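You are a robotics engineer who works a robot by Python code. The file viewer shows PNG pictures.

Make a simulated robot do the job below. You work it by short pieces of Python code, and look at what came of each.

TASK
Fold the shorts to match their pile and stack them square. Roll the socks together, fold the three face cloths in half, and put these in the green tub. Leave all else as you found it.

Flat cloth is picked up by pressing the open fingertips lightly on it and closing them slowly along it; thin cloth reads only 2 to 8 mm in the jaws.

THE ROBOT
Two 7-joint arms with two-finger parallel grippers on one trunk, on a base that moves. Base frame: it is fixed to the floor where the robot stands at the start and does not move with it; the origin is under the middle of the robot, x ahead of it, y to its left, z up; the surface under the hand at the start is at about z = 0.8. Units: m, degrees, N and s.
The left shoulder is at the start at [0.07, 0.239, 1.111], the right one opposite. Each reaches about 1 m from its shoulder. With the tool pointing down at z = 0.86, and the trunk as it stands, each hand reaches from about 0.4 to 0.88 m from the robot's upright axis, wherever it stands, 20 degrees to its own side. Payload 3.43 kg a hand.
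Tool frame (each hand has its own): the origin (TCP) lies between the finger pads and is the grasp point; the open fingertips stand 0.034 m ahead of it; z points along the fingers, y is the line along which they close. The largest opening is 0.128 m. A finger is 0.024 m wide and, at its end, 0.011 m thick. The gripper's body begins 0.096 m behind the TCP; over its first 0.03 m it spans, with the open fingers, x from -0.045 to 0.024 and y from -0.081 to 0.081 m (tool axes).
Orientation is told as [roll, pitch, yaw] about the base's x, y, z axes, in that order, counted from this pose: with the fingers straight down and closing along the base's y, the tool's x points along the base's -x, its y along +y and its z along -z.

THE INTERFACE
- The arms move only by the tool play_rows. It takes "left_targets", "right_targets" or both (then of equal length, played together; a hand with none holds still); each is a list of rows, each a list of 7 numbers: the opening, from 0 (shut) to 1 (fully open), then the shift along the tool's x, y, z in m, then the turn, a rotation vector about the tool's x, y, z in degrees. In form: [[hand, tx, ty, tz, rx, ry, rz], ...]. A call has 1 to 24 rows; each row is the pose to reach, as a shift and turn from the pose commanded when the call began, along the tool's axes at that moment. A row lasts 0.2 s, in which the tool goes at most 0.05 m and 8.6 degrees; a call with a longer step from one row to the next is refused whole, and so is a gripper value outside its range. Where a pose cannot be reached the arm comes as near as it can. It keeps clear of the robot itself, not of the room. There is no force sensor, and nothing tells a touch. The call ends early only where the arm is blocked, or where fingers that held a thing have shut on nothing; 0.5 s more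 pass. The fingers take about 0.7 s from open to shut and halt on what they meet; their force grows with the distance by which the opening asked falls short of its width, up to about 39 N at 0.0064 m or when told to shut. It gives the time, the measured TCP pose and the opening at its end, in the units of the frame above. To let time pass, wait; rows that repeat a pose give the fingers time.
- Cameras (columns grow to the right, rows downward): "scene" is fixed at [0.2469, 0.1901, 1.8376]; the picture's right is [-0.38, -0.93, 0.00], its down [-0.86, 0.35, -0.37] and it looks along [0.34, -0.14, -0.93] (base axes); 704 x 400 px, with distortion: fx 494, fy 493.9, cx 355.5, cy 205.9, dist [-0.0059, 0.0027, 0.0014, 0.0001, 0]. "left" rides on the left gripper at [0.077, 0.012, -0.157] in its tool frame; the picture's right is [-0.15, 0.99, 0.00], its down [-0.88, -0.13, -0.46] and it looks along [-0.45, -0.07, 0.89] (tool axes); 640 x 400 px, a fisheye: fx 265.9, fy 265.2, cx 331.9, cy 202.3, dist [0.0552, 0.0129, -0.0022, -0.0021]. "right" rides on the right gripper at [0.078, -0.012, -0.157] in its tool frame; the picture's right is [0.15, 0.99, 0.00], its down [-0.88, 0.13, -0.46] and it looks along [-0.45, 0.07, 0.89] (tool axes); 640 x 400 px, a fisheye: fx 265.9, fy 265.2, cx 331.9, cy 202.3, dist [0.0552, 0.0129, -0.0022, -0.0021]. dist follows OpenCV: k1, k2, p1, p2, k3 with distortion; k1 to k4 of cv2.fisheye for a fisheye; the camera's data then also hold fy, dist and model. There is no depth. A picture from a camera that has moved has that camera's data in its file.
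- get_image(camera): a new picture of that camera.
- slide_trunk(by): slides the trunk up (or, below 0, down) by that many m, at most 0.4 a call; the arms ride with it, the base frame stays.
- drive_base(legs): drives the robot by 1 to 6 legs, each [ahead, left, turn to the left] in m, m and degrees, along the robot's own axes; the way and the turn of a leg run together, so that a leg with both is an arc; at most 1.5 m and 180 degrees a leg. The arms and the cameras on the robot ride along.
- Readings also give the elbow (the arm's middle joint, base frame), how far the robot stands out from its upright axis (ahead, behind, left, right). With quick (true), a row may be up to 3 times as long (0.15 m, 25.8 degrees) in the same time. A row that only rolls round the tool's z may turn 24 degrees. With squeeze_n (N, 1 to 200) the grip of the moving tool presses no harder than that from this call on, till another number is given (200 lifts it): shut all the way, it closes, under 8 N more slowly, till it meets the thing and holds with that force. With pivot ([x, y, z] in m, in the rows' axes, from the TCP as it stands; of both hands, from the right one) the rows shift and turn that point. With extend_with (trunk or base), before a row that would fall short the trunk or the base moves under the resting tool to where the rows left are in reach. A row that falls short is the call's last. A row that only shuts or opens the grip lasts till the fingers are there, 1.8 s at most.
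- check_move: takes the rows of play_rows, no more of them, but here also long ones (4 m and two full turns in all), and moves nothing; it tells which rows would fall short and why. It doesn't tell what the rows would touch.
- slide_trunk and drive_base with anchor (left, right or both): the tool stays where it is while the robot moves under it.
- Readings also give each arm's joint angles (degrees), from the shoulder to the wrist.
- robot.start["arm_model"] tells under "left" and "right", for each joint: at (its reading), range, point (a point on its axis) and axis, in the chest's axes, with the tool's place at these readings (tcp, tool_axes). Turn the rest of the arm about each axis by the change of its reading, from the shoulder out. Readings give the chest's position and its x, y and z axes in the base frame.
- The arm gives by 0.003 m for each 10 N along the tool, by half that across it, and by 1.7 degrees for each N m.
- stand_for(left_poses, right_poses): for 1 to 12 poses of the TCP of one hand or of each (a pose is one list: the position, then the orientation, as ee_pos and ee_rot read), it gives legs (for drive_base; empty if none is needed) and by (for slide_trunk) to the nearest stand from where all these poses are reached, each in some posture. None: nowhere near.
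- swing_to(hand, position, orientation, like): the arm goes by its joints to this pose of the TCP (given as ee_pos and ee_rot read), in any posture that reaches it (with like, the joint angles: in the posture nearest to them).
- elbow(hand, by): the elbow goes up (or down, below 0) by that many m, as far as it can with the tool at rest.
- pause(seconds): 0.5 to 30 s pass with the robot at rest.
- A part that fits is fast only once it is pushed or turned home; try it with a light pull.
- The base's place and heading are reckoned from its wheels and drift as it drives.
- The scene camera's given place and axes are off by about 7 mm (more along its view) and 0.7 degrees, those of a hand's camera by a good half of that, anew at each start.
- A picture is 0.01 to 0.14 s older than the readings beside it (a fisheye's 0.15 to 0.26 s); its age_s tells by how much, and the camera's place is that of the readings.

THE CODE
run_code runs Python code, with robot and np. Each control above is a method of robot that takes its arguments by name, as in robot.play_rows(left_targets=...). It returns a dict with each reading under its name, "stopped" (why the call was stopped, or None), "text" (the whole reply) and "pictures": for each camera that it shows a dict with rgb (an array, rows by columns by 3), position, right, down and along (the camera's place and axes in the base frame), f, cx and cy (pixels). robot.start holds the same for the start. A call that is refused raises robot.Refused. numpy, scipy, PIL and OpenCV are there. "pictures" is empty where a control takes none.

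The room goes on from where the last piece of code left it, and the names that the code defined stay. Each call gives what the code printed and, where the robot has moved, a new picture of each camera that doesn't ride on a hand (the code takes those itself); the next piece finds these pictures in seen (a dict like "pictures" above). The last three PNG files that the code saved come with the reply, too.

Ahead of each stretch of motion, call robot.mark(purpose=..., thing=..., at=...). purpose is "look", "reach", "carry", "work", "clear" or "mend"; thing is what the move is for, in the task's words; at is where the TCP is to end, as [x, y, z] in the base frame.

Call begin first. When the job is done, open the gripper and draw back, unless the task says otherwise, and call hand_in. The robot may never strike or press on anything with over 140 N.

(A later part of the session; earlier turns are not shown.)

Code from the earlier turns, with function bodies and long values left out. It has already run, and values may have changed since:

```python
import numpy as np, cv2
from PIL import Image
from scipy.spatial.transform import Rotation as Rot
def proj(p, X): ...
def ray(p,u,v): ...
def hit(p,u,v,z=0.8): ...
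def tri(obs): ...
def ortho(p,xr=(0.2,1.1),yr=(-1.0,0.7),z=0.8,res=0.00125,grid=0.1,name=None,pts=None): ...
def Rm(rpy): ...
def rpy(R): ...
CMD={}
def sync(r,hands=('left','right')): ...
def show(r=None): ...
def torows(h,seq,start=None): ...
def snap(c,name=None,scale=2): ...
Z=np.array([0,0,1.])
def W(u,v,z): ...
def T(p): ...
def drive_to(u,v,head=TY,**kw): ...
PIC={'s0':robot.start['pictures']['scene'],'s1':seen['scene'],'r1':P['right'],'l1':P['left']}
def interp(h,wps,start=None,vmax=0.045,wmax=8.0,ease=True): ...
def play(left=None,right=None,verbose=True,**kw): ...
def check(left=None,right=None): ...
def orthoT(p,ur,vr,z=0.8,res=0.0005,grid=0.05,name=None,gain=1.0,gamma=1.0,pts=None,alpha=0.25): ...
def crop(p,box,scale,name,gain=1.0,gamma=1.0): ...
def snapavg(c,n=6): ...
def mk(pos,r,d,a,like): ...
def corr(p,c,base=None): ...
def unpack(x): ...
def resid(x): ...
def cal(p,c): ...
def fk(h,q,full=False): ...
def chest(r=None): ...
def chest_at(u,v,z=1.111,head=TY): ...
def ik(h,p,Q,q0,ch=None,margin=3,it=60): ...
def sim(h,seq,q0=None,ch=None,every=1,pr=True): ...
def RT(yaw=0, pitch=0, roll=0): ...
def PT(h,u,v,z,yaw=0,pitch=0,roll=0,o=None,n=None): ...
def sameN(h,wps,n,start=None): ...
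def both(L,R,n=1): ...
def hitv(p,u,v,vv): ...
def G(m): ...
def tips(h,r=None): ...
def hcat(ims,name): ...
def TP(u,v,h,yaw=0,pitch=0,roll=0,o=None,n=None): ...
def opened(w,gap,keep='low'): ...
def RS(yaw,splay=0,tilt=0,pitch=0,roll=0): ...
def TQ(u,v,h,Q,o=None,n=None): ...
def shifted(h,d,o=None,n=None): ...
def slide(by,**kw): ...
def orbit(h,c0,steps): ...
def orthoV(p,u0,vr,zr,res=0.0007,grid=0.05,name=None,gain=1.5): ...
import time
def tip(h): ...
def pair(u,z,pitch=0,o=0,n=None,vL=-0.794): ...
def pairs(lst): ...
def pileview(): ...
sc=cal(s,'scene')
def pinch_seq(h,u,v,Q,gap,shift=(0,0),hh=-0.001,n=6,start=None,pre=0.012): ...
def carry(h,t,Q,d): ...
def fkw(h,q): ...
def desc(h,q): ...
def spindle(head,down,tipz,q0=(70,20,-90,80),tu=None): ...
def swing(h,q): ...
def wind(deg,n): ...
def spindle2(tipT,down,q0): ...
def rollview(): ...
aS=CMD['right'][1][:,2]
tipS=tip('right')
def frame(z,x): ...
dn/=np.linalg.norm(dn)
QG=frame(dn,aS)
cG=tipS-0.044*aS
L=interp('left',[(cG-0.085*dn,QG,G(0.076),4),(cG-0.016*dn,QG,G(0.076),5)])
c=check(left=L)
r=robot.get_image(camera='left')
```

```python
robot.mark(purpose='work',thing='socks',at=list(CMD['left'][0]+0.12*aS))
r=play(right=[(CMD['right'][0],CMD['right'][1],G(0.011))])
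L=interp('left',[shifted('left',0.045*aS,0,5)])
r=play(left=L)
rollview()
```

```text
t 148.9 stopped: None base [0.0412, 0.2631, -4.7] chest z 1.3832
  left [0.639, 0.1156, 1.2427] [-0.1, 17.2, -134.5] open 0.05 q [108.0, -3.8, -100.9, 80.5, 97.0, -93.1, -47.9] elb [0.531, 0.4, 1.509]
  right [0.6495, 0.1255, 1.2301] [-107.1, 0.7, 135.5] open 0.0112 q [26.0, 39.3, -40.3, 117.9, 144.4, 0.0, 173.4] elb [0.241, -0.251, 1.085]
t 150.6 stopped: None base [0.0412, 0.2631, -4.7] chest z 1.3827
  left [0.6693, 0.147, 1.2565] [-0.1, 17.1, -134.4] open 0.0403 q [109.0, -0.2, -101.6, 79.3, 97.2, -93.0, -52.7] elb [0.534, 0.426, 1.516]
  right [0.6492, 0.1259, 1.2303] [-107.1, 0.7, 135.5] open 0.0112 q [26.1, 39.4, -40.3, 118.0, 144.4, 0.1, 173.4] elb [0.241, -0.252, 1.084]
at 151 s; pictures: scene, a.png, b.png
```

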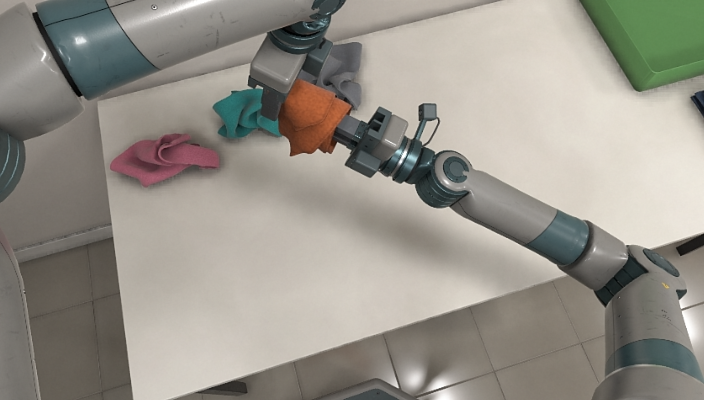

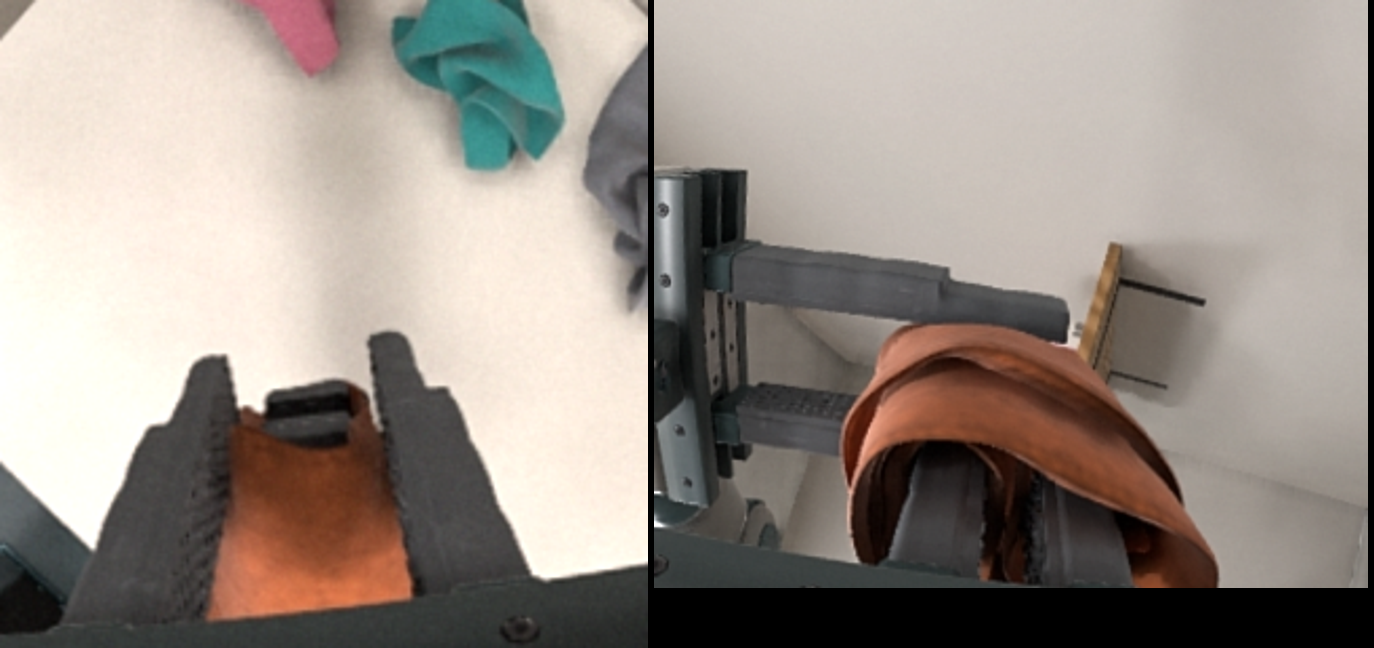

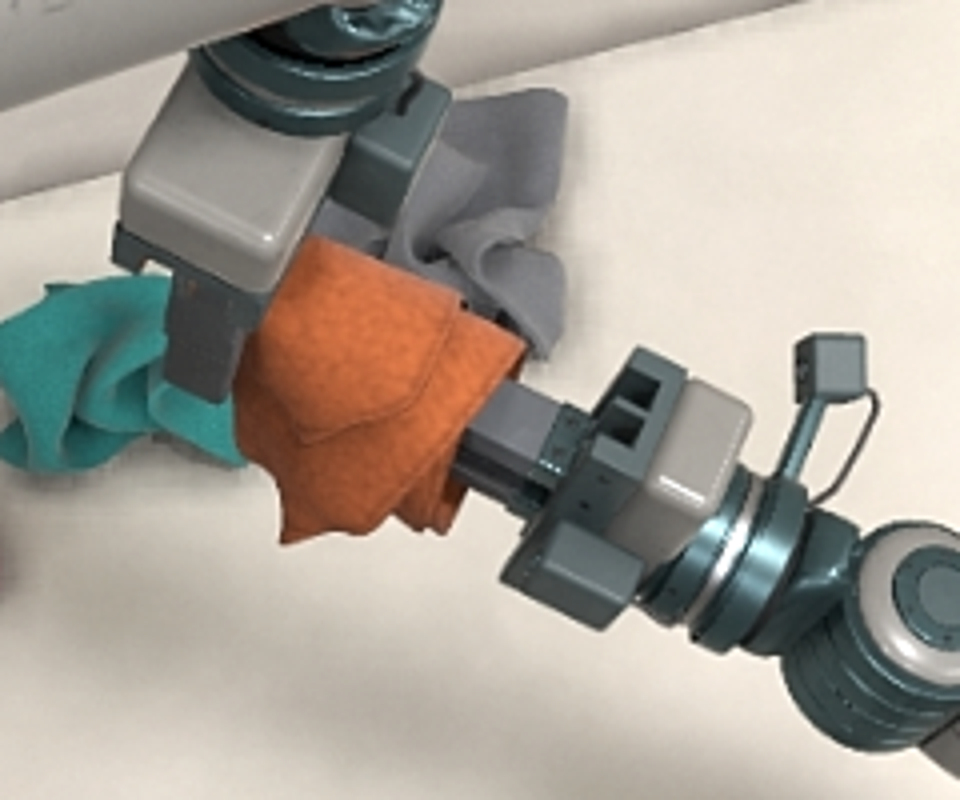

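```python
def spQ(head,down,roll):
    z=W(np.cos(np.radians(head))*np.cos(np.radians(down)),np.sin(np.radians(head))*np.cos(np.radians(down)),-np.sin(np.radians(down)))
    return frame(z,Z)@Rot.from_euler('z',roll,degrees=True).as_matrix()
def SP(u,v,z,head,down,roll,o=0,n=None):
    Q=spQ(head,down,roll); return (W(u,v,z)-0.034*Q[:,2],Q,o,n)
# left: open and rise out of the way; right: clamp again
L=interp('left',[shifted('left',0.02*aS,G(0.07),2),shifted('left',0.04*aS+W(0,0.03,0.07),G(0.09),2)])
R=interp('right',[shifted('right',0*Z,0,2)])
robot.mark(purpose='mend',thing='socks',at=list(L[-1][0]))
r=play(left=L,right=R,squeeze_n=200)
Rw=[SP(0.63,0.33,1.08,56,2,50),SP(0.60,0.49,0.93,60,16,0)]
Qf=frame(-Z*np.cos(np.radians(20))-W(.5,.866,0)*np.sin(np.radians(20)),W(.5,.866,0))
Lw=[(W(0.64,0.42,1.24),RT(-120),G(0.09)),(W(0.54,0.52,1.10),Qf,G(0.09))]
mv=both(Lw,Rw,16); print(len(mv['left'])); c=check(**mv)
q,w=sim('right',mv['right']+interp('right',[SP(0.53,0.535,0.826,60,16,0)],start=mv['right'][-1]),every=4)
q,w=sim('left',mv['left'],every=5)
```

```text
t 152.8 stopped: None base [0.0412, 0.2631, -4.7] chest z 1.3827
  left [0.6983, 0.2044, 1.3382] [0.2, 17.3, -134.4] open 0.09 q [114.6, 5.9, -99.4, 77.5, 100.0, -97.5, -61.0] elb [0.523, 0.473, 1.557]
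  right [0.6491, 0.1254, 1.2299] [-107.1, 0.5, 135.6] open 0.0043 q [25.9, 39.4, -40.1, 118.0, 144.6, -0.1, 173.5] elb [0.24, -0.252, 1.084]
16
every row is in reach
right 0 [0.632 0.2   1.21 ] [ 28.  39. -44. 116. 152.  -0. 160.] err 0.0 0.0 elb [ 0.27 -0.23  1.09]
right 4 [0.619 0.266 1.127] [ 36.  38. -63. 113. 142.   7. 148.] err 0.0 0.0 elb [ 0.31 -0.22  1.1 ]
right 8 [0.605 0.335 1.052] [ 48.  33. -85. 107. 135.  18. 137.] err 0.0 0.0 elb [ 0.37 -0.18  1.13]
right 12 [0.593 0.407 0.988] [  57.   22. -102.   98.  133.   26.  125.] err 0.0 0.0 elb [ 0.43 -0.11  1.15]
right 16 [0.56  0.477 0.905] [  53.   11. -108.   87.  135.   29.  107.] err 0.0 0.0 elb [ 0.42 -0.02  1.12]
right 18 [0.514 0.507 0.835] [ 37.   7. -97.  77. 123.  23. 103.] err 0.0 0.0 elb [0.35 0.01 1.04]
left 0 [0.673 0.286 1.325] [ 118.    8. -107.   80.  106.  -90.  -62.] err 0.0 0.0 elb [0.47 0.53 1.58]
left 5 [0.648 0.386 1.262] [ 111.   26. -104.   93.  105.  -86.  -58.] err 0.0 0.0 elb [0.46 0.66 1.52]
left 10 [0.6   0.46  1.184] [100.  42. -99. 103. 104. -82. -60.] err 0.0 0.0 elb [0.42 0.76 1.44]
left 15 [0.54 0.52 1.1 ] [ 84.  55. -92. 109. 104. -77. -70.] err 0.0 0.0 elb [0.35 0.84 1.36]
at 153 s; pictures: scene
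```

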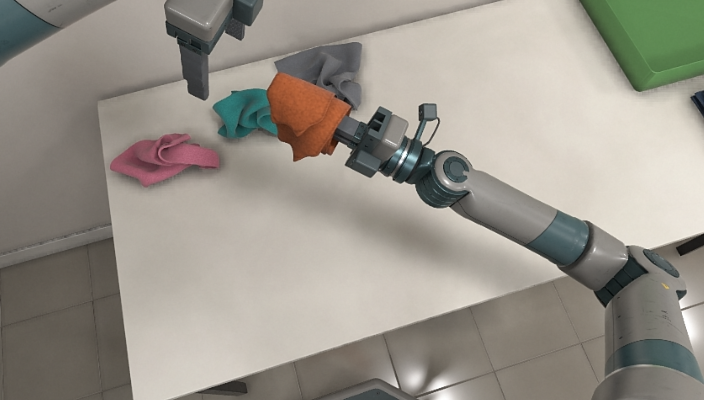

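```python
rollview(); snap('left','left.png');
```

```text
at 153 s; pictures: a.png, b.png, left.png
```

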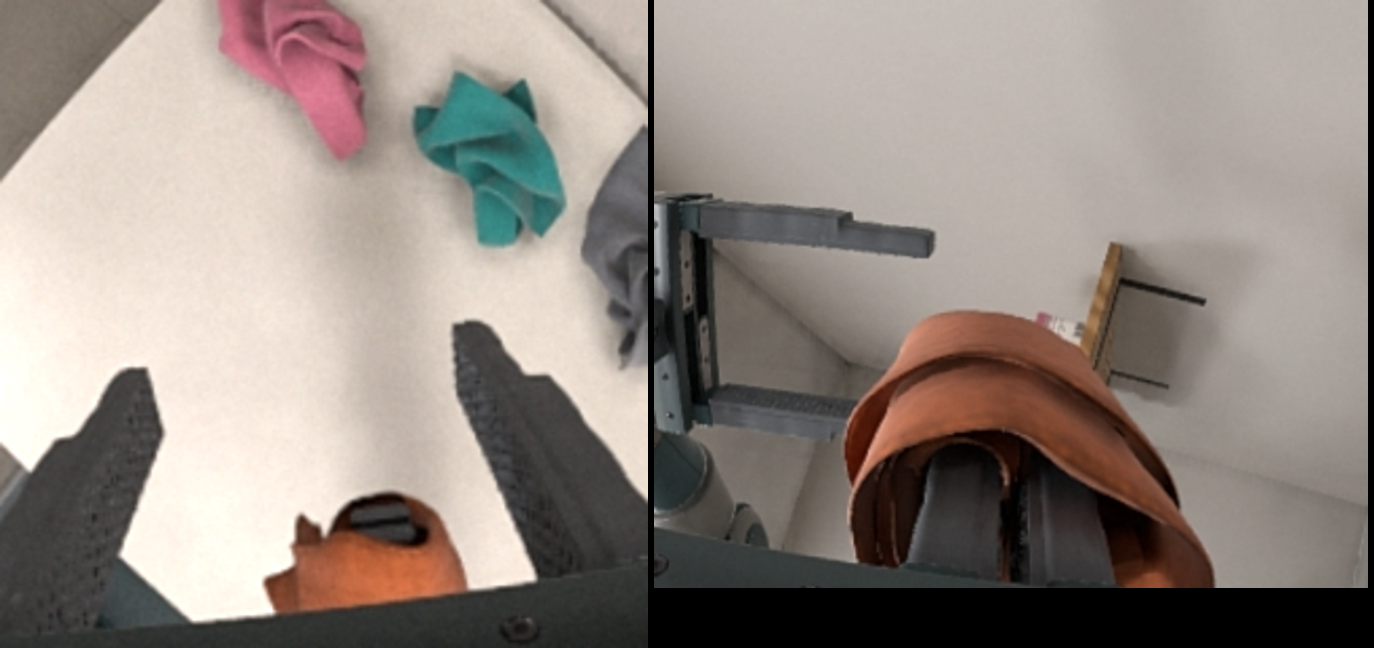

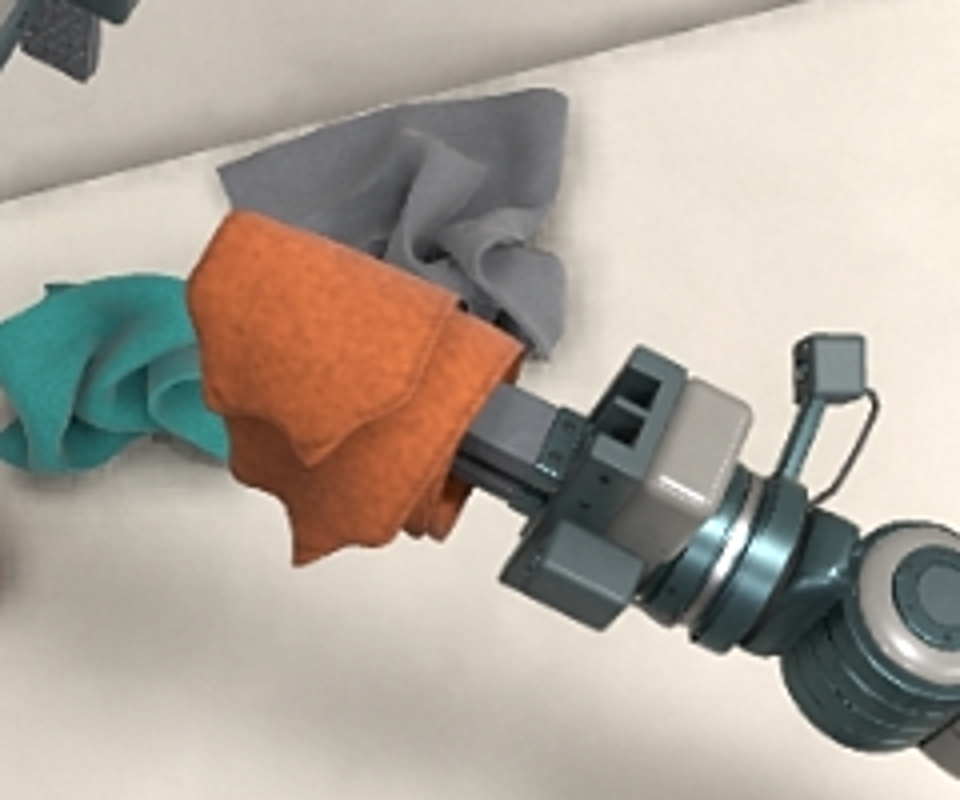

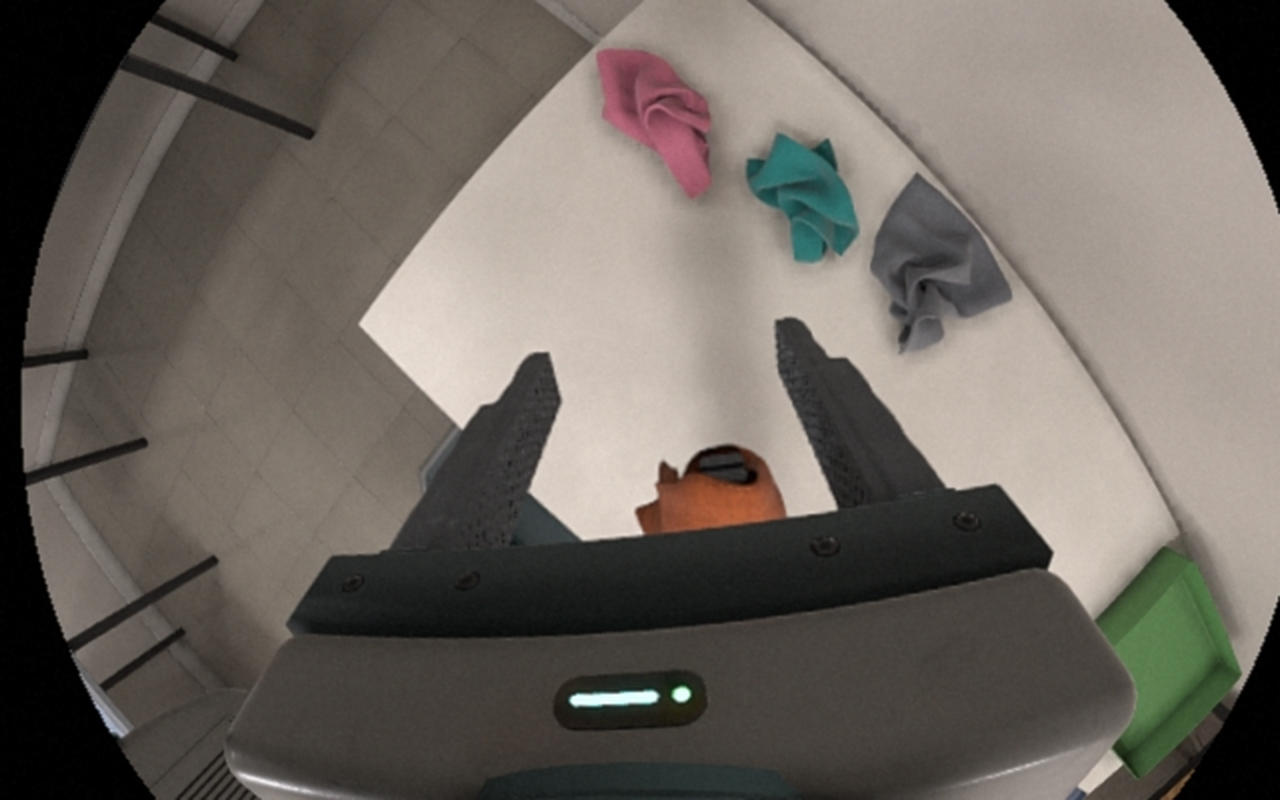

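```python
Rw=[SP(0.63,0.33,1.08,56,-4,55),SP(0.605,0.47,0.945,60,8,8),SP(0.60,0.49,0.905,60,16,0)]
mv=both(Lw,Rw,18); c=check(**mv)
robot.mark(purpose='carry',thing='socks',at=list(Rw[-1][0]))
if 'every row' in c['text']: r=play(**mv)
pl=snap('left'); pr=snap('right'); hcat([pl['rgb'],pr['rgb']],'a.png')
```

```text
every row is in reach
t 158.1 stopped: None base [0.0412, 0.2631, -4.7] chest z 1.3822
  left [0.5849, 0.4701, 1.0994] [0.3, -19.9, -125.2] open 0.09 q [90.0, 55.4, -99.3, 109.7, 105.4, -73.3, -69.9] elb [0.428, 0.805, 1.377]
  right [0.6232, 0.4059, 0.9128] [0.1, 73.8, -125.0] open 0.0043 q [53.8, 13.2, -105.8, 87.5, 134.6, 26.3, 107.1] elb [0.42, -0.078, 1.125]
at 158 s; pictures: scene, a.png
```

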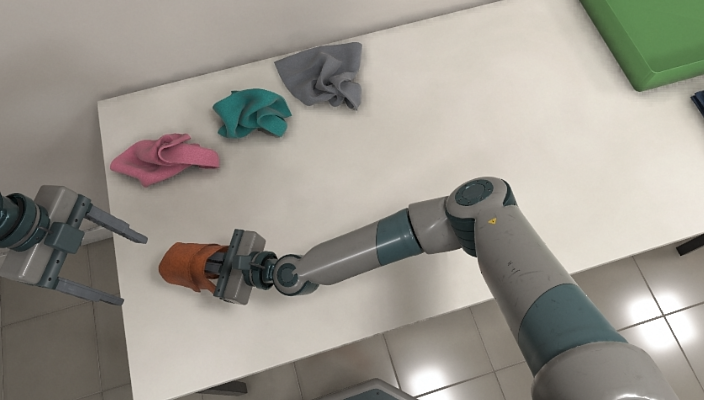

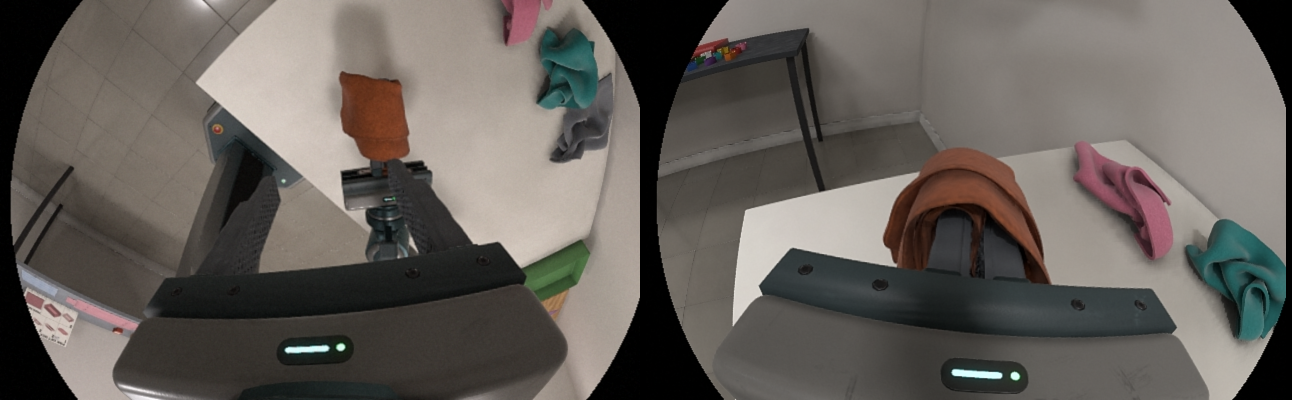

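```python
lf=np.array([-0.866,0.5])
Rw=[SP(0.60+lf[0]*d,0.49+lf[1]*d,z,60,16,0,0,n) for d,z,n in((0.02,0.875,2),(0.07,0.845,4),(0.095,0.827,3))]
R=interp('right',Rw); aS=R[-1][1][:,2]; tipS=R[-1][0]+0.034*aS
cF=tipS-0.103*aS; zf=Qf[:,2]
L=interp('left',[(cF-0.11*zf,Qf,G(0.085),9),(cF-0.018*zf,Qf,G(0.075),4)])
print(T(cF),len(L),len(R)); c=check(left=L,right=R)
robot.mark(purpose='carry',thing='socks',at=list(R[-1][0]))
if 'every row' in c['text']: r=play(left=L[:9],right=R)
pl=snap('left'); pr=snap('right'); hcat([crop(pl,(180,60,480,290),2.3,None,gain=1.3),crop(pr,(180,80,480,290),2.3,None,gain=1.3)],'a.png')
crop(snap('scene'),(100,200,300,360),5,'b.png',gain=1.2);
```

```text
[0.46822502 0.45175486 0.85539065] 13 9
every row is in reach
t 164.3 stopped: None base [0.0412, 0.2631, -4.7] chest z 1.3825
  left [0.5286, 0.4391, 0.9582] [0.3, -20.0, -125.3] open 0.0871 q [77.3, 51.9, -106.2, 113.0, 90.2, -58.7, -63.0] elb [0.4369, 0.788, 1.31]
  right [0.5456, 0.4611, 0.8349] [0.2, 73.8, -124.9] open 0.0043 q [41.3, 6.5, -105.1, 79.5, 124.1, 29.4, 107.8] elb [0.365, -0.023, 1.055]
at 165 s; pictures: scene, a.png, b.png
```

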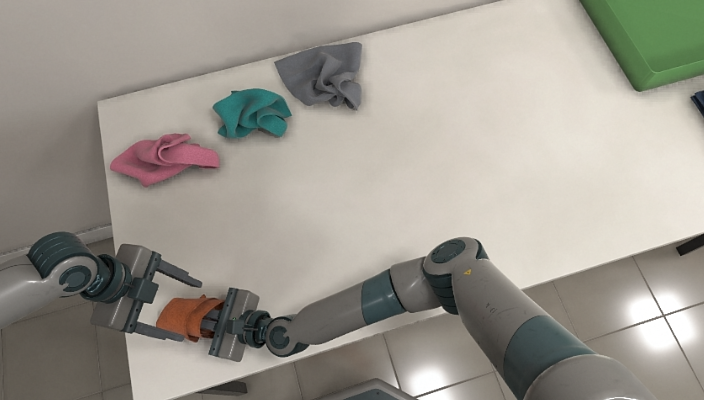

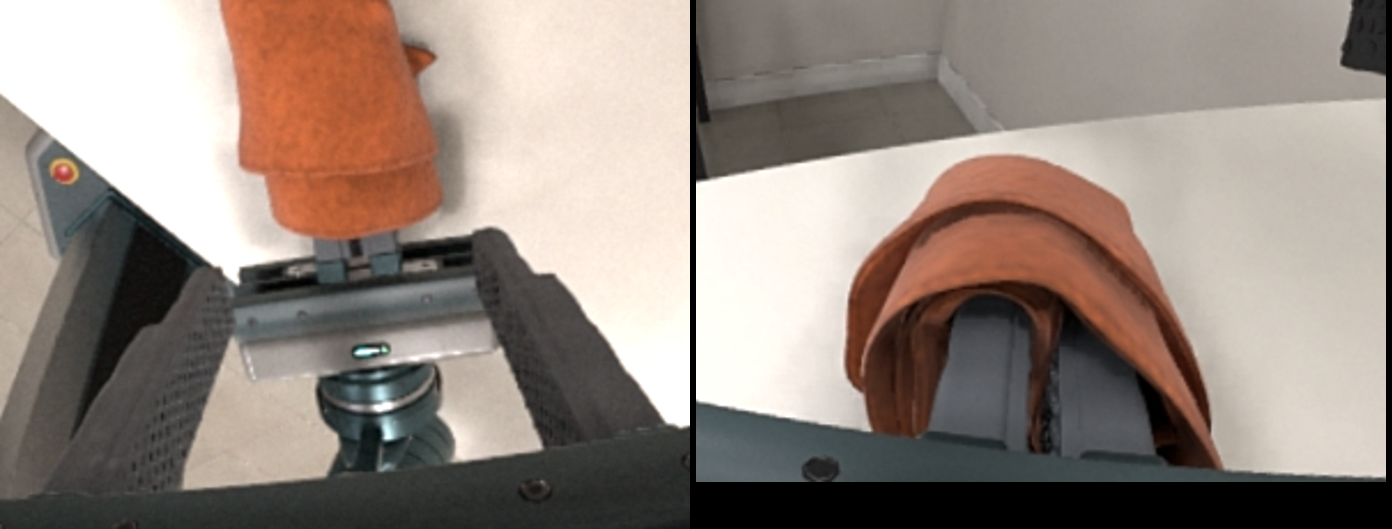

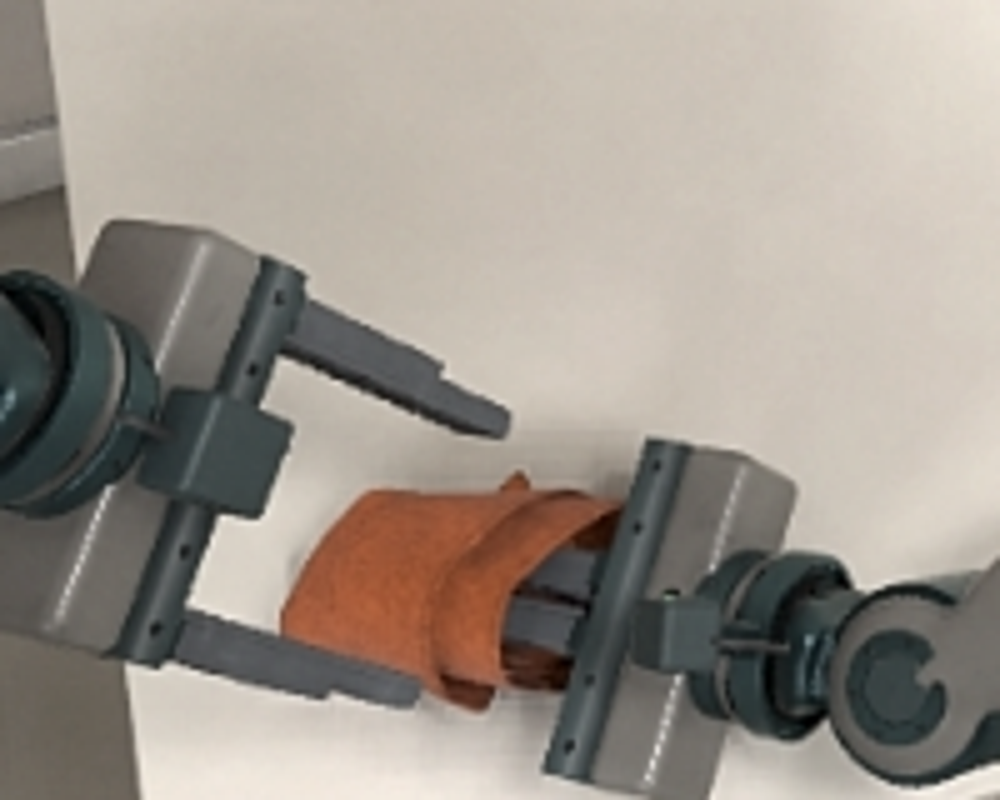

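```python
def overlay(p,c,pts,box,scale,name=None,gain=1.3):
    im=crop(p,box,scale,None,gain=gain).copy(); q=cal(p,c)
    for X in pts:
        uv=(proj(q,X)+0.5-np.array(box[:2]))*scale; cv2.circle(im,(int(uv[0]),int(uv[1])),3,(0,255,255),-1)
    if name: Image.fromarray(im).save(name)
    return im
QSr=CMD['right'][1]
pts=[tipS-d*aS+s*QSr[:,1]+0.0*QSr[:,0] for d in(0,0.091,0.115,0.13) for s in(-0.027,0.027)]
overlay(pl,'left',pts,(220,0,460,230),4,'a.png'); overlay(snap('scene'),'scene',pts,(140,270,270,370),8,'b.png');
```

```text
at 168 s; pictures: a.png, b.png
```

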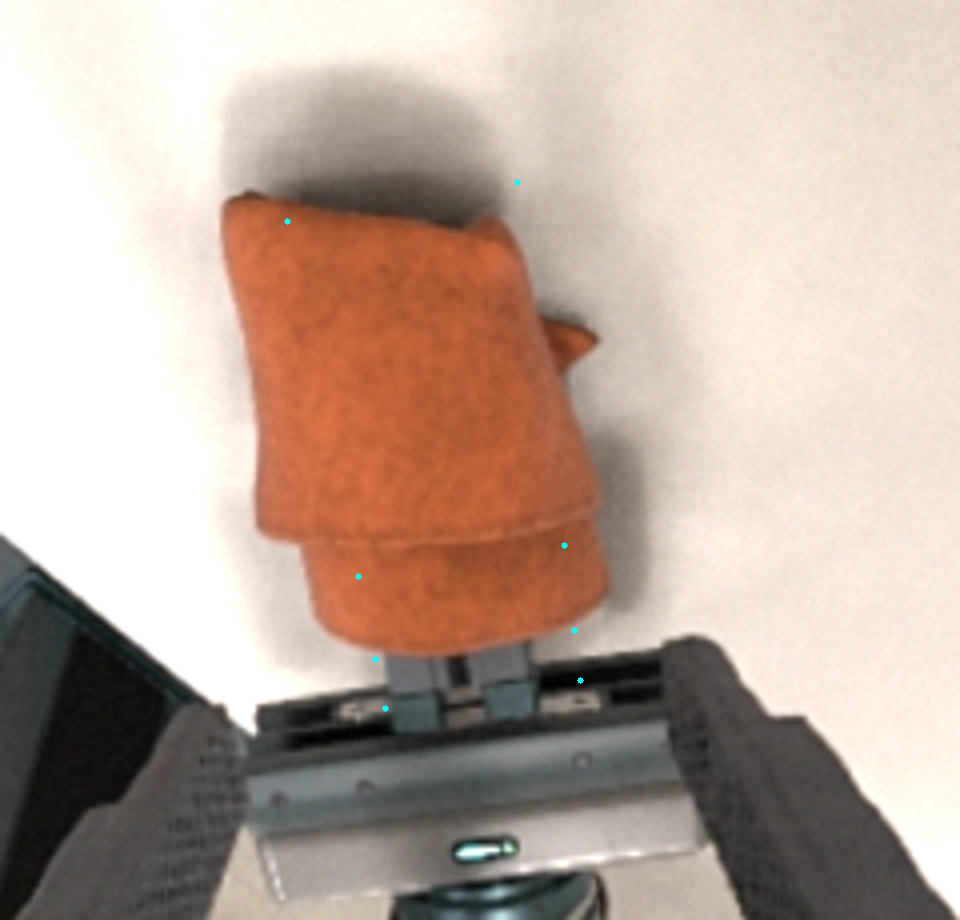

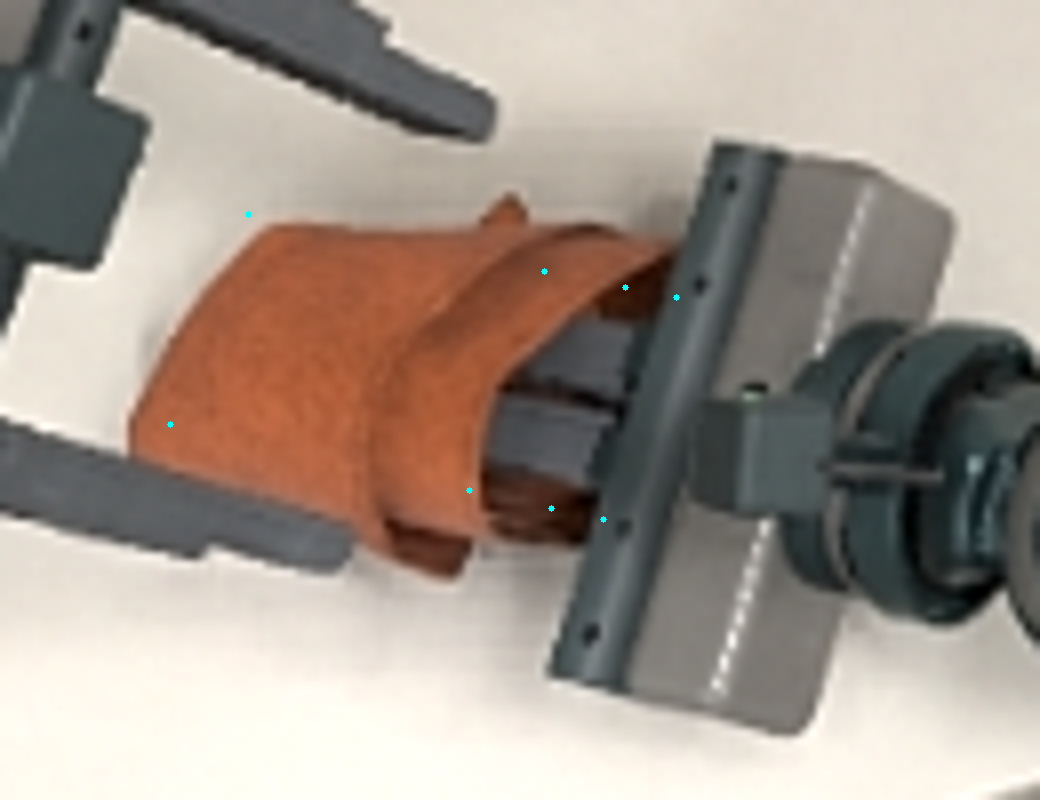

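```python
cF=tipS-0.111*aS
L=interp('left',[(cF-0.06*zf,Qf,G(0.058),3),(cF-0.018*zf,Qf,G(0.056),4)])
c=check(left=L)
robot.mark(purpose='work',thing='socks',at=list(L[-1][0]))
if 'every row' in c['text']: r=play(left=L)
pl=snap('left'); pr=snap('right'); hcat([crop(pl,(180,0,480,260),2.3,None,gain=1.3),crop(pr,(180,60,480,290),2.3,None,gain=1.3)],'a.png')
crop(snap('scene'),(100,240,300,380),5,'b.png',gain=1.2);
```

```text
every row is in reach
t 173.5 stopped: None base [0.0412, 0.2631, -4.7] chest z 1.3825
  left [0.506, 0.4067, 0.8742] [-0.1, -20.3, -125.1] open 0.0551 q [69.2, 45.6, -108.9, 108.2, 82.3, -52.0, -59.2] elb [0.451, 0.753, 1.259]
  right [0.5456, 0.4611, 0.835] [0.3, 73.8, -124.9] open 0.0043 q [41.3, 6.5, -105.1, 79.5, 124.2, 29.4, 107.8] elb [0.365, -0.023, 1.055]
at 174 s; pictures: scene, a.png, b.png
```

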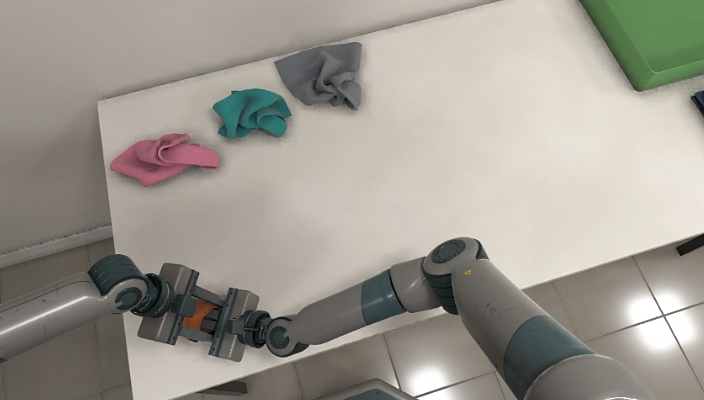

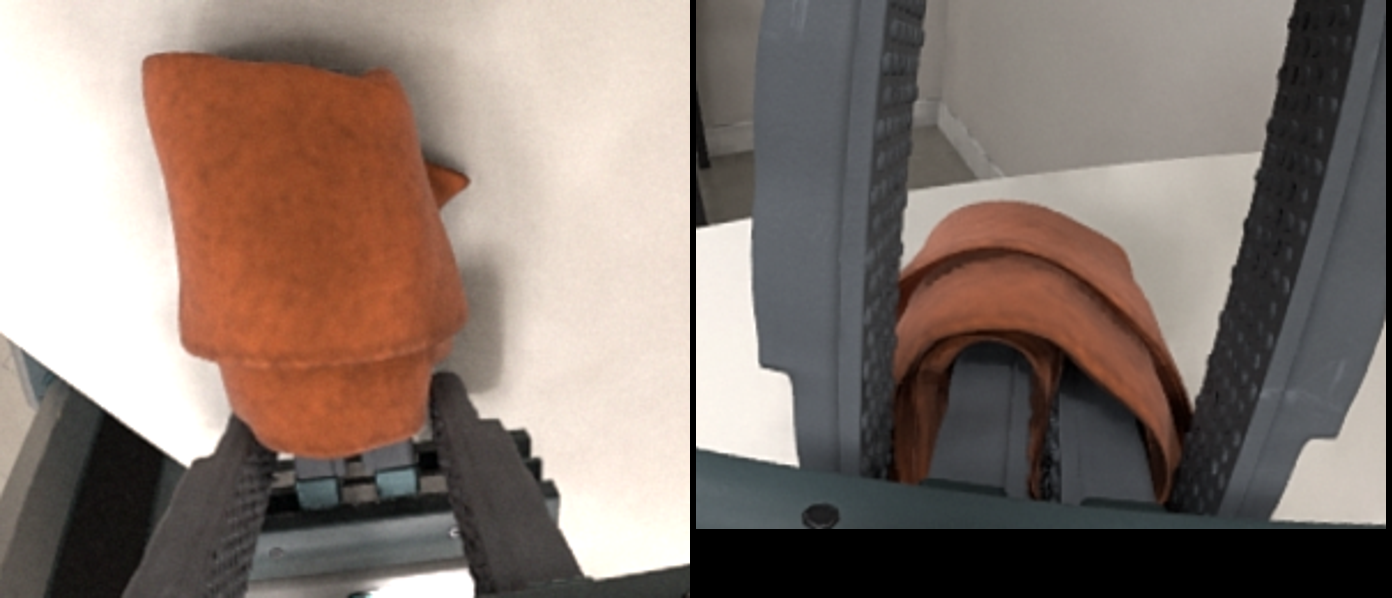

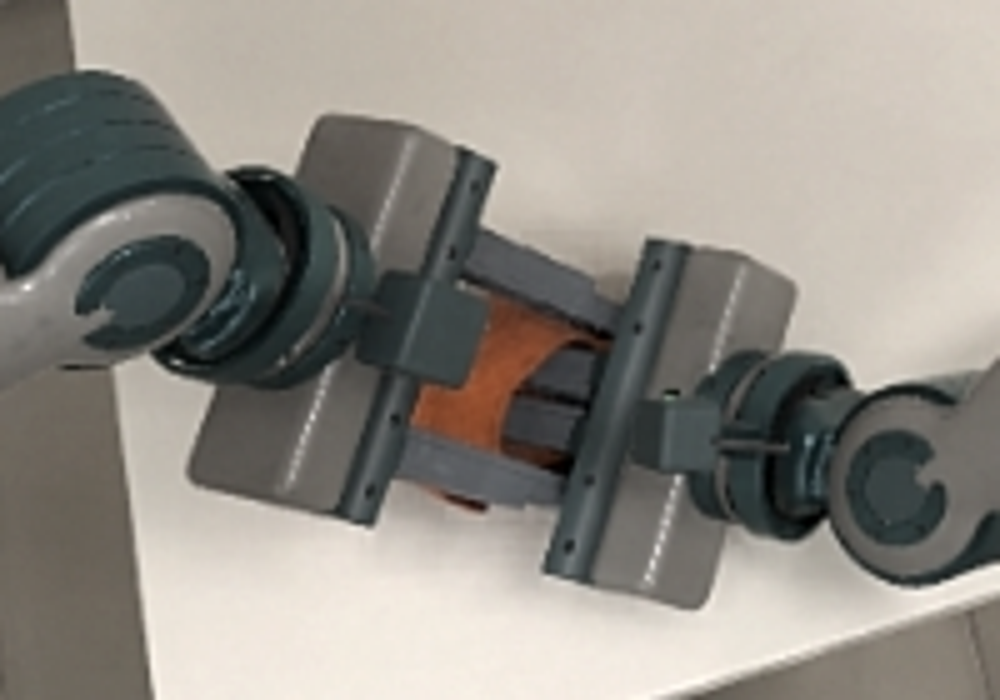

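```python
L=interp('left',[shifted('left',0.002*QSr[:,1],G(0.058),2)])
R=interp('right',[shifted('right',0*Z,G(0.0122),2)]); R+=[R[-1]]
R+=interp('right',[(R[-1][0]-0.055*aS,None,None,6)],start=R[-1])
c=check(left=L,right=R)
robot.mark(purpose='work',thing='socks',at=list(CMD['right'][0]-0.14*aS))
if 'every row' in c['text']: r=play(left=L,right=R)
pl=snap('left'); pr=snap('right'); hcat([crop(pl,(180,0,480,260),2.3,None,gain=1.3),crop(pr,(180,60,480,290),2.3,None,gain=1.3)],'a.png')
crop(snap('scene'),(100,240,300,380),5,'b.png',gain=1.2);
```

```text
every row is in reach
t 179.7 stopped: None base [0.0412, 0.2631, -4.7] chest z 1.3821
  left [0.5079, 0.4047, 0.8744] [-0.2, -19.9, -125.1] open 0.058 q [69.3, 45.3, -108.8, 108.0, 82.1, -52.4, -58.8] elb [0.453, 0.751, 1.258]
  right [0.5154, 0.4172, 0.8505] [0.2, 73.7, -125.0] open 0.0122 q [42.4, 13.2, -107.7, 90.5, 127.2, 33.8, 103.6] elb [0.362, -0.074, 1.063]
at 180 s; pictures: scene, a.png, b.png
```

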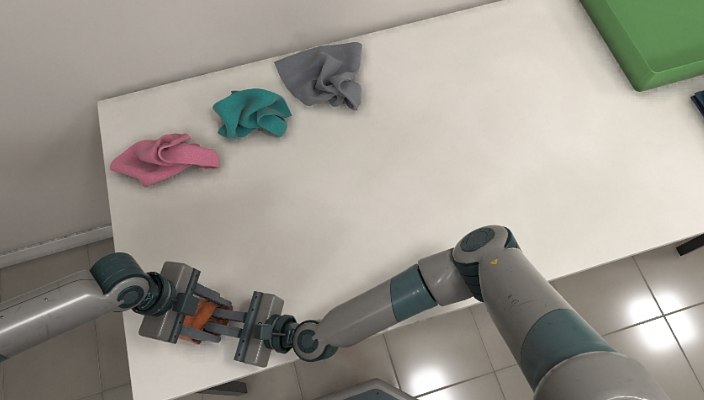

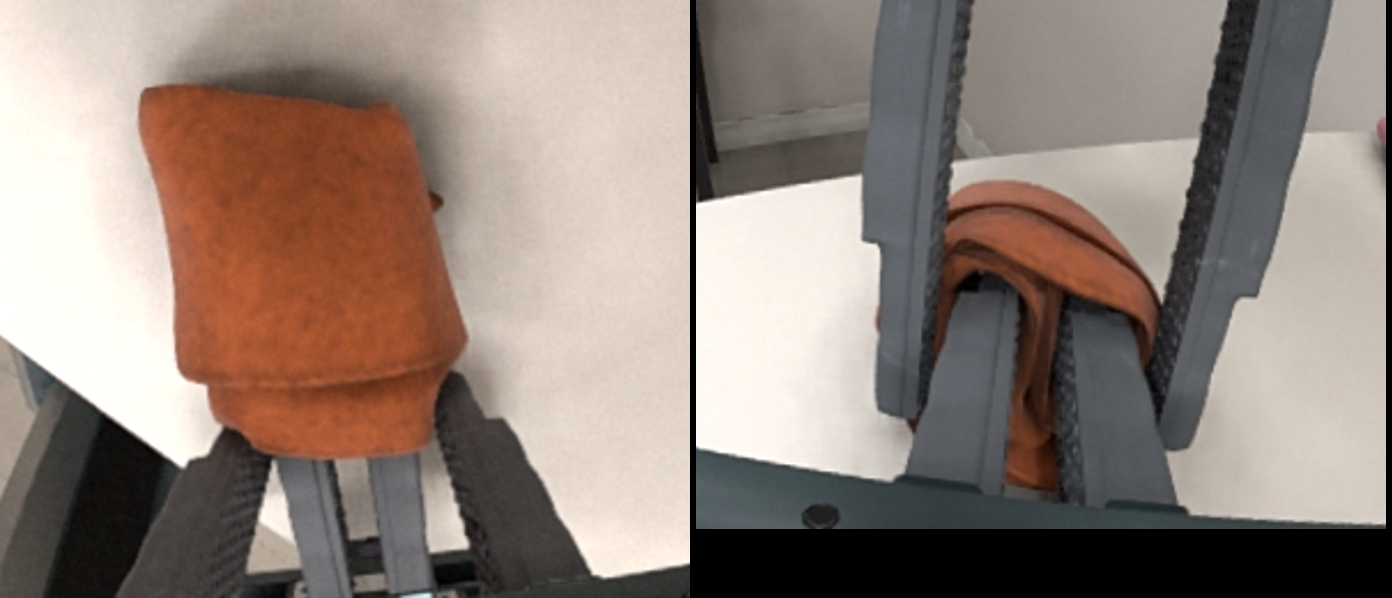

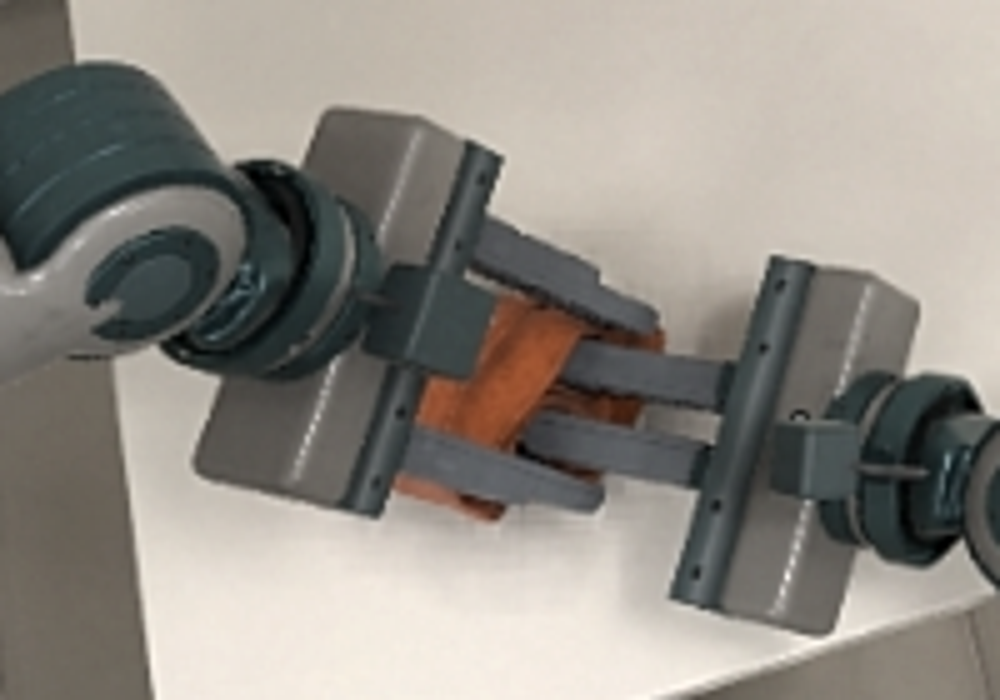

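```python
R=interp('right',[shifted('right',-0.085*aS,None,6),shifted('right',-0.11*aS+W(0,-0.04,0.09),G(0.05),5)])
L=[CMD['left']]*6+interp('left',[shifted('left',-0.004*aS,G(0.095),2),shifted('left',-0.11*zf,G(0.095),3)])
c=check(left=L,right=R)
robot.mark(purpose='clear',thing='socks',at=list(R[-1][0]))
if 'every row' in c['text']: r=play(left=L,right=R)
pl=snap('left'); pr=snap('right'); hcat([crop(pl,(200,0,480,220),2.5,None,gain=1.3),crop(pr,(300,80,540,290),2.6,None,gain=1.3)],'a.png')
crop(snap('scene'),(100,240,300,380),5,'b.png',gain=1.2);
```

```text
every row is in reach
t 183.1 stopped: None base [0.0412, 0.2631, -4.7] chest z 1.3824
  left [0.5296, 0.4354, 0.977] [-0.1, -20.0, -125.1] open 0.0947 q [79.3, 52.0, -106.0, 114.0, 91.9, -60.2, -62.3] elb [0.439, 0.788, 1.32]
  right [0.4508, 0.2918, 0.9711] [1.1, 73.7, -124.2] open 0.05 q [50.6, 33.2, -112.9, 124.6, 136.9, 44.1, 90.3] elb [0.353, -0.215, 1.135]
at 183 s; pictures: scene, a.png, b.png
```

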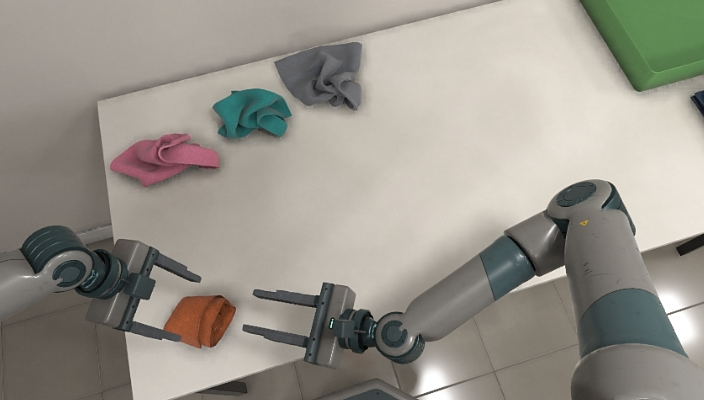

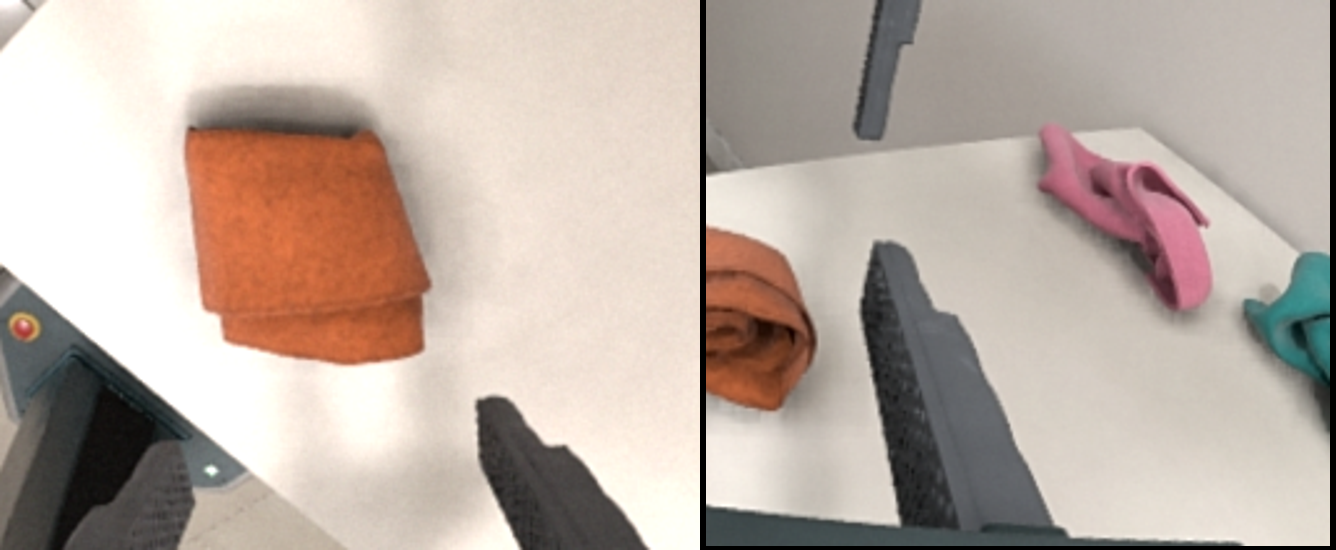

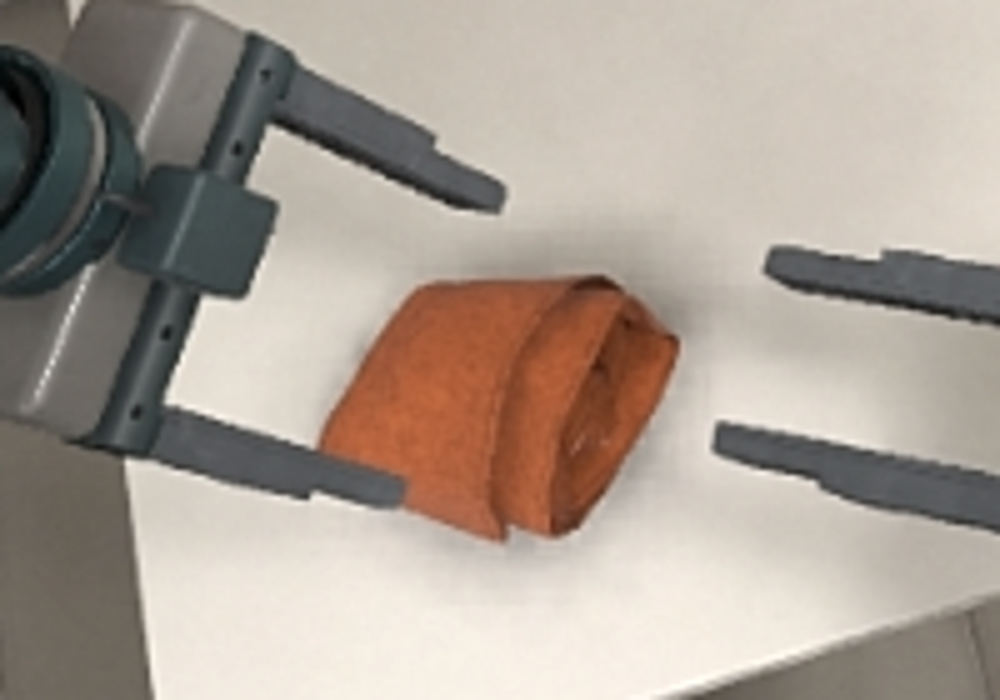

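```python
PIC['r4']=snapavg('right'); PIC['l4']=snapavg('left')
crop(PIC['r4'],(0,0,640,300),2.1,'a.png',gain=1.3)
crop(PIC['l3'],(440,0,620,210),5,'b.png',gain=1.7)
print('left foot tip',T(hit(sc,246,386,0.03)).round(3))
crop(PIC['l4'],(400,0,640,250),4,'c.png',gain=1.3);
```

```text
left foot tip [0.407 0.573 0.03 ]
at 183 s; pictures: a.png, b.png, c.png
```

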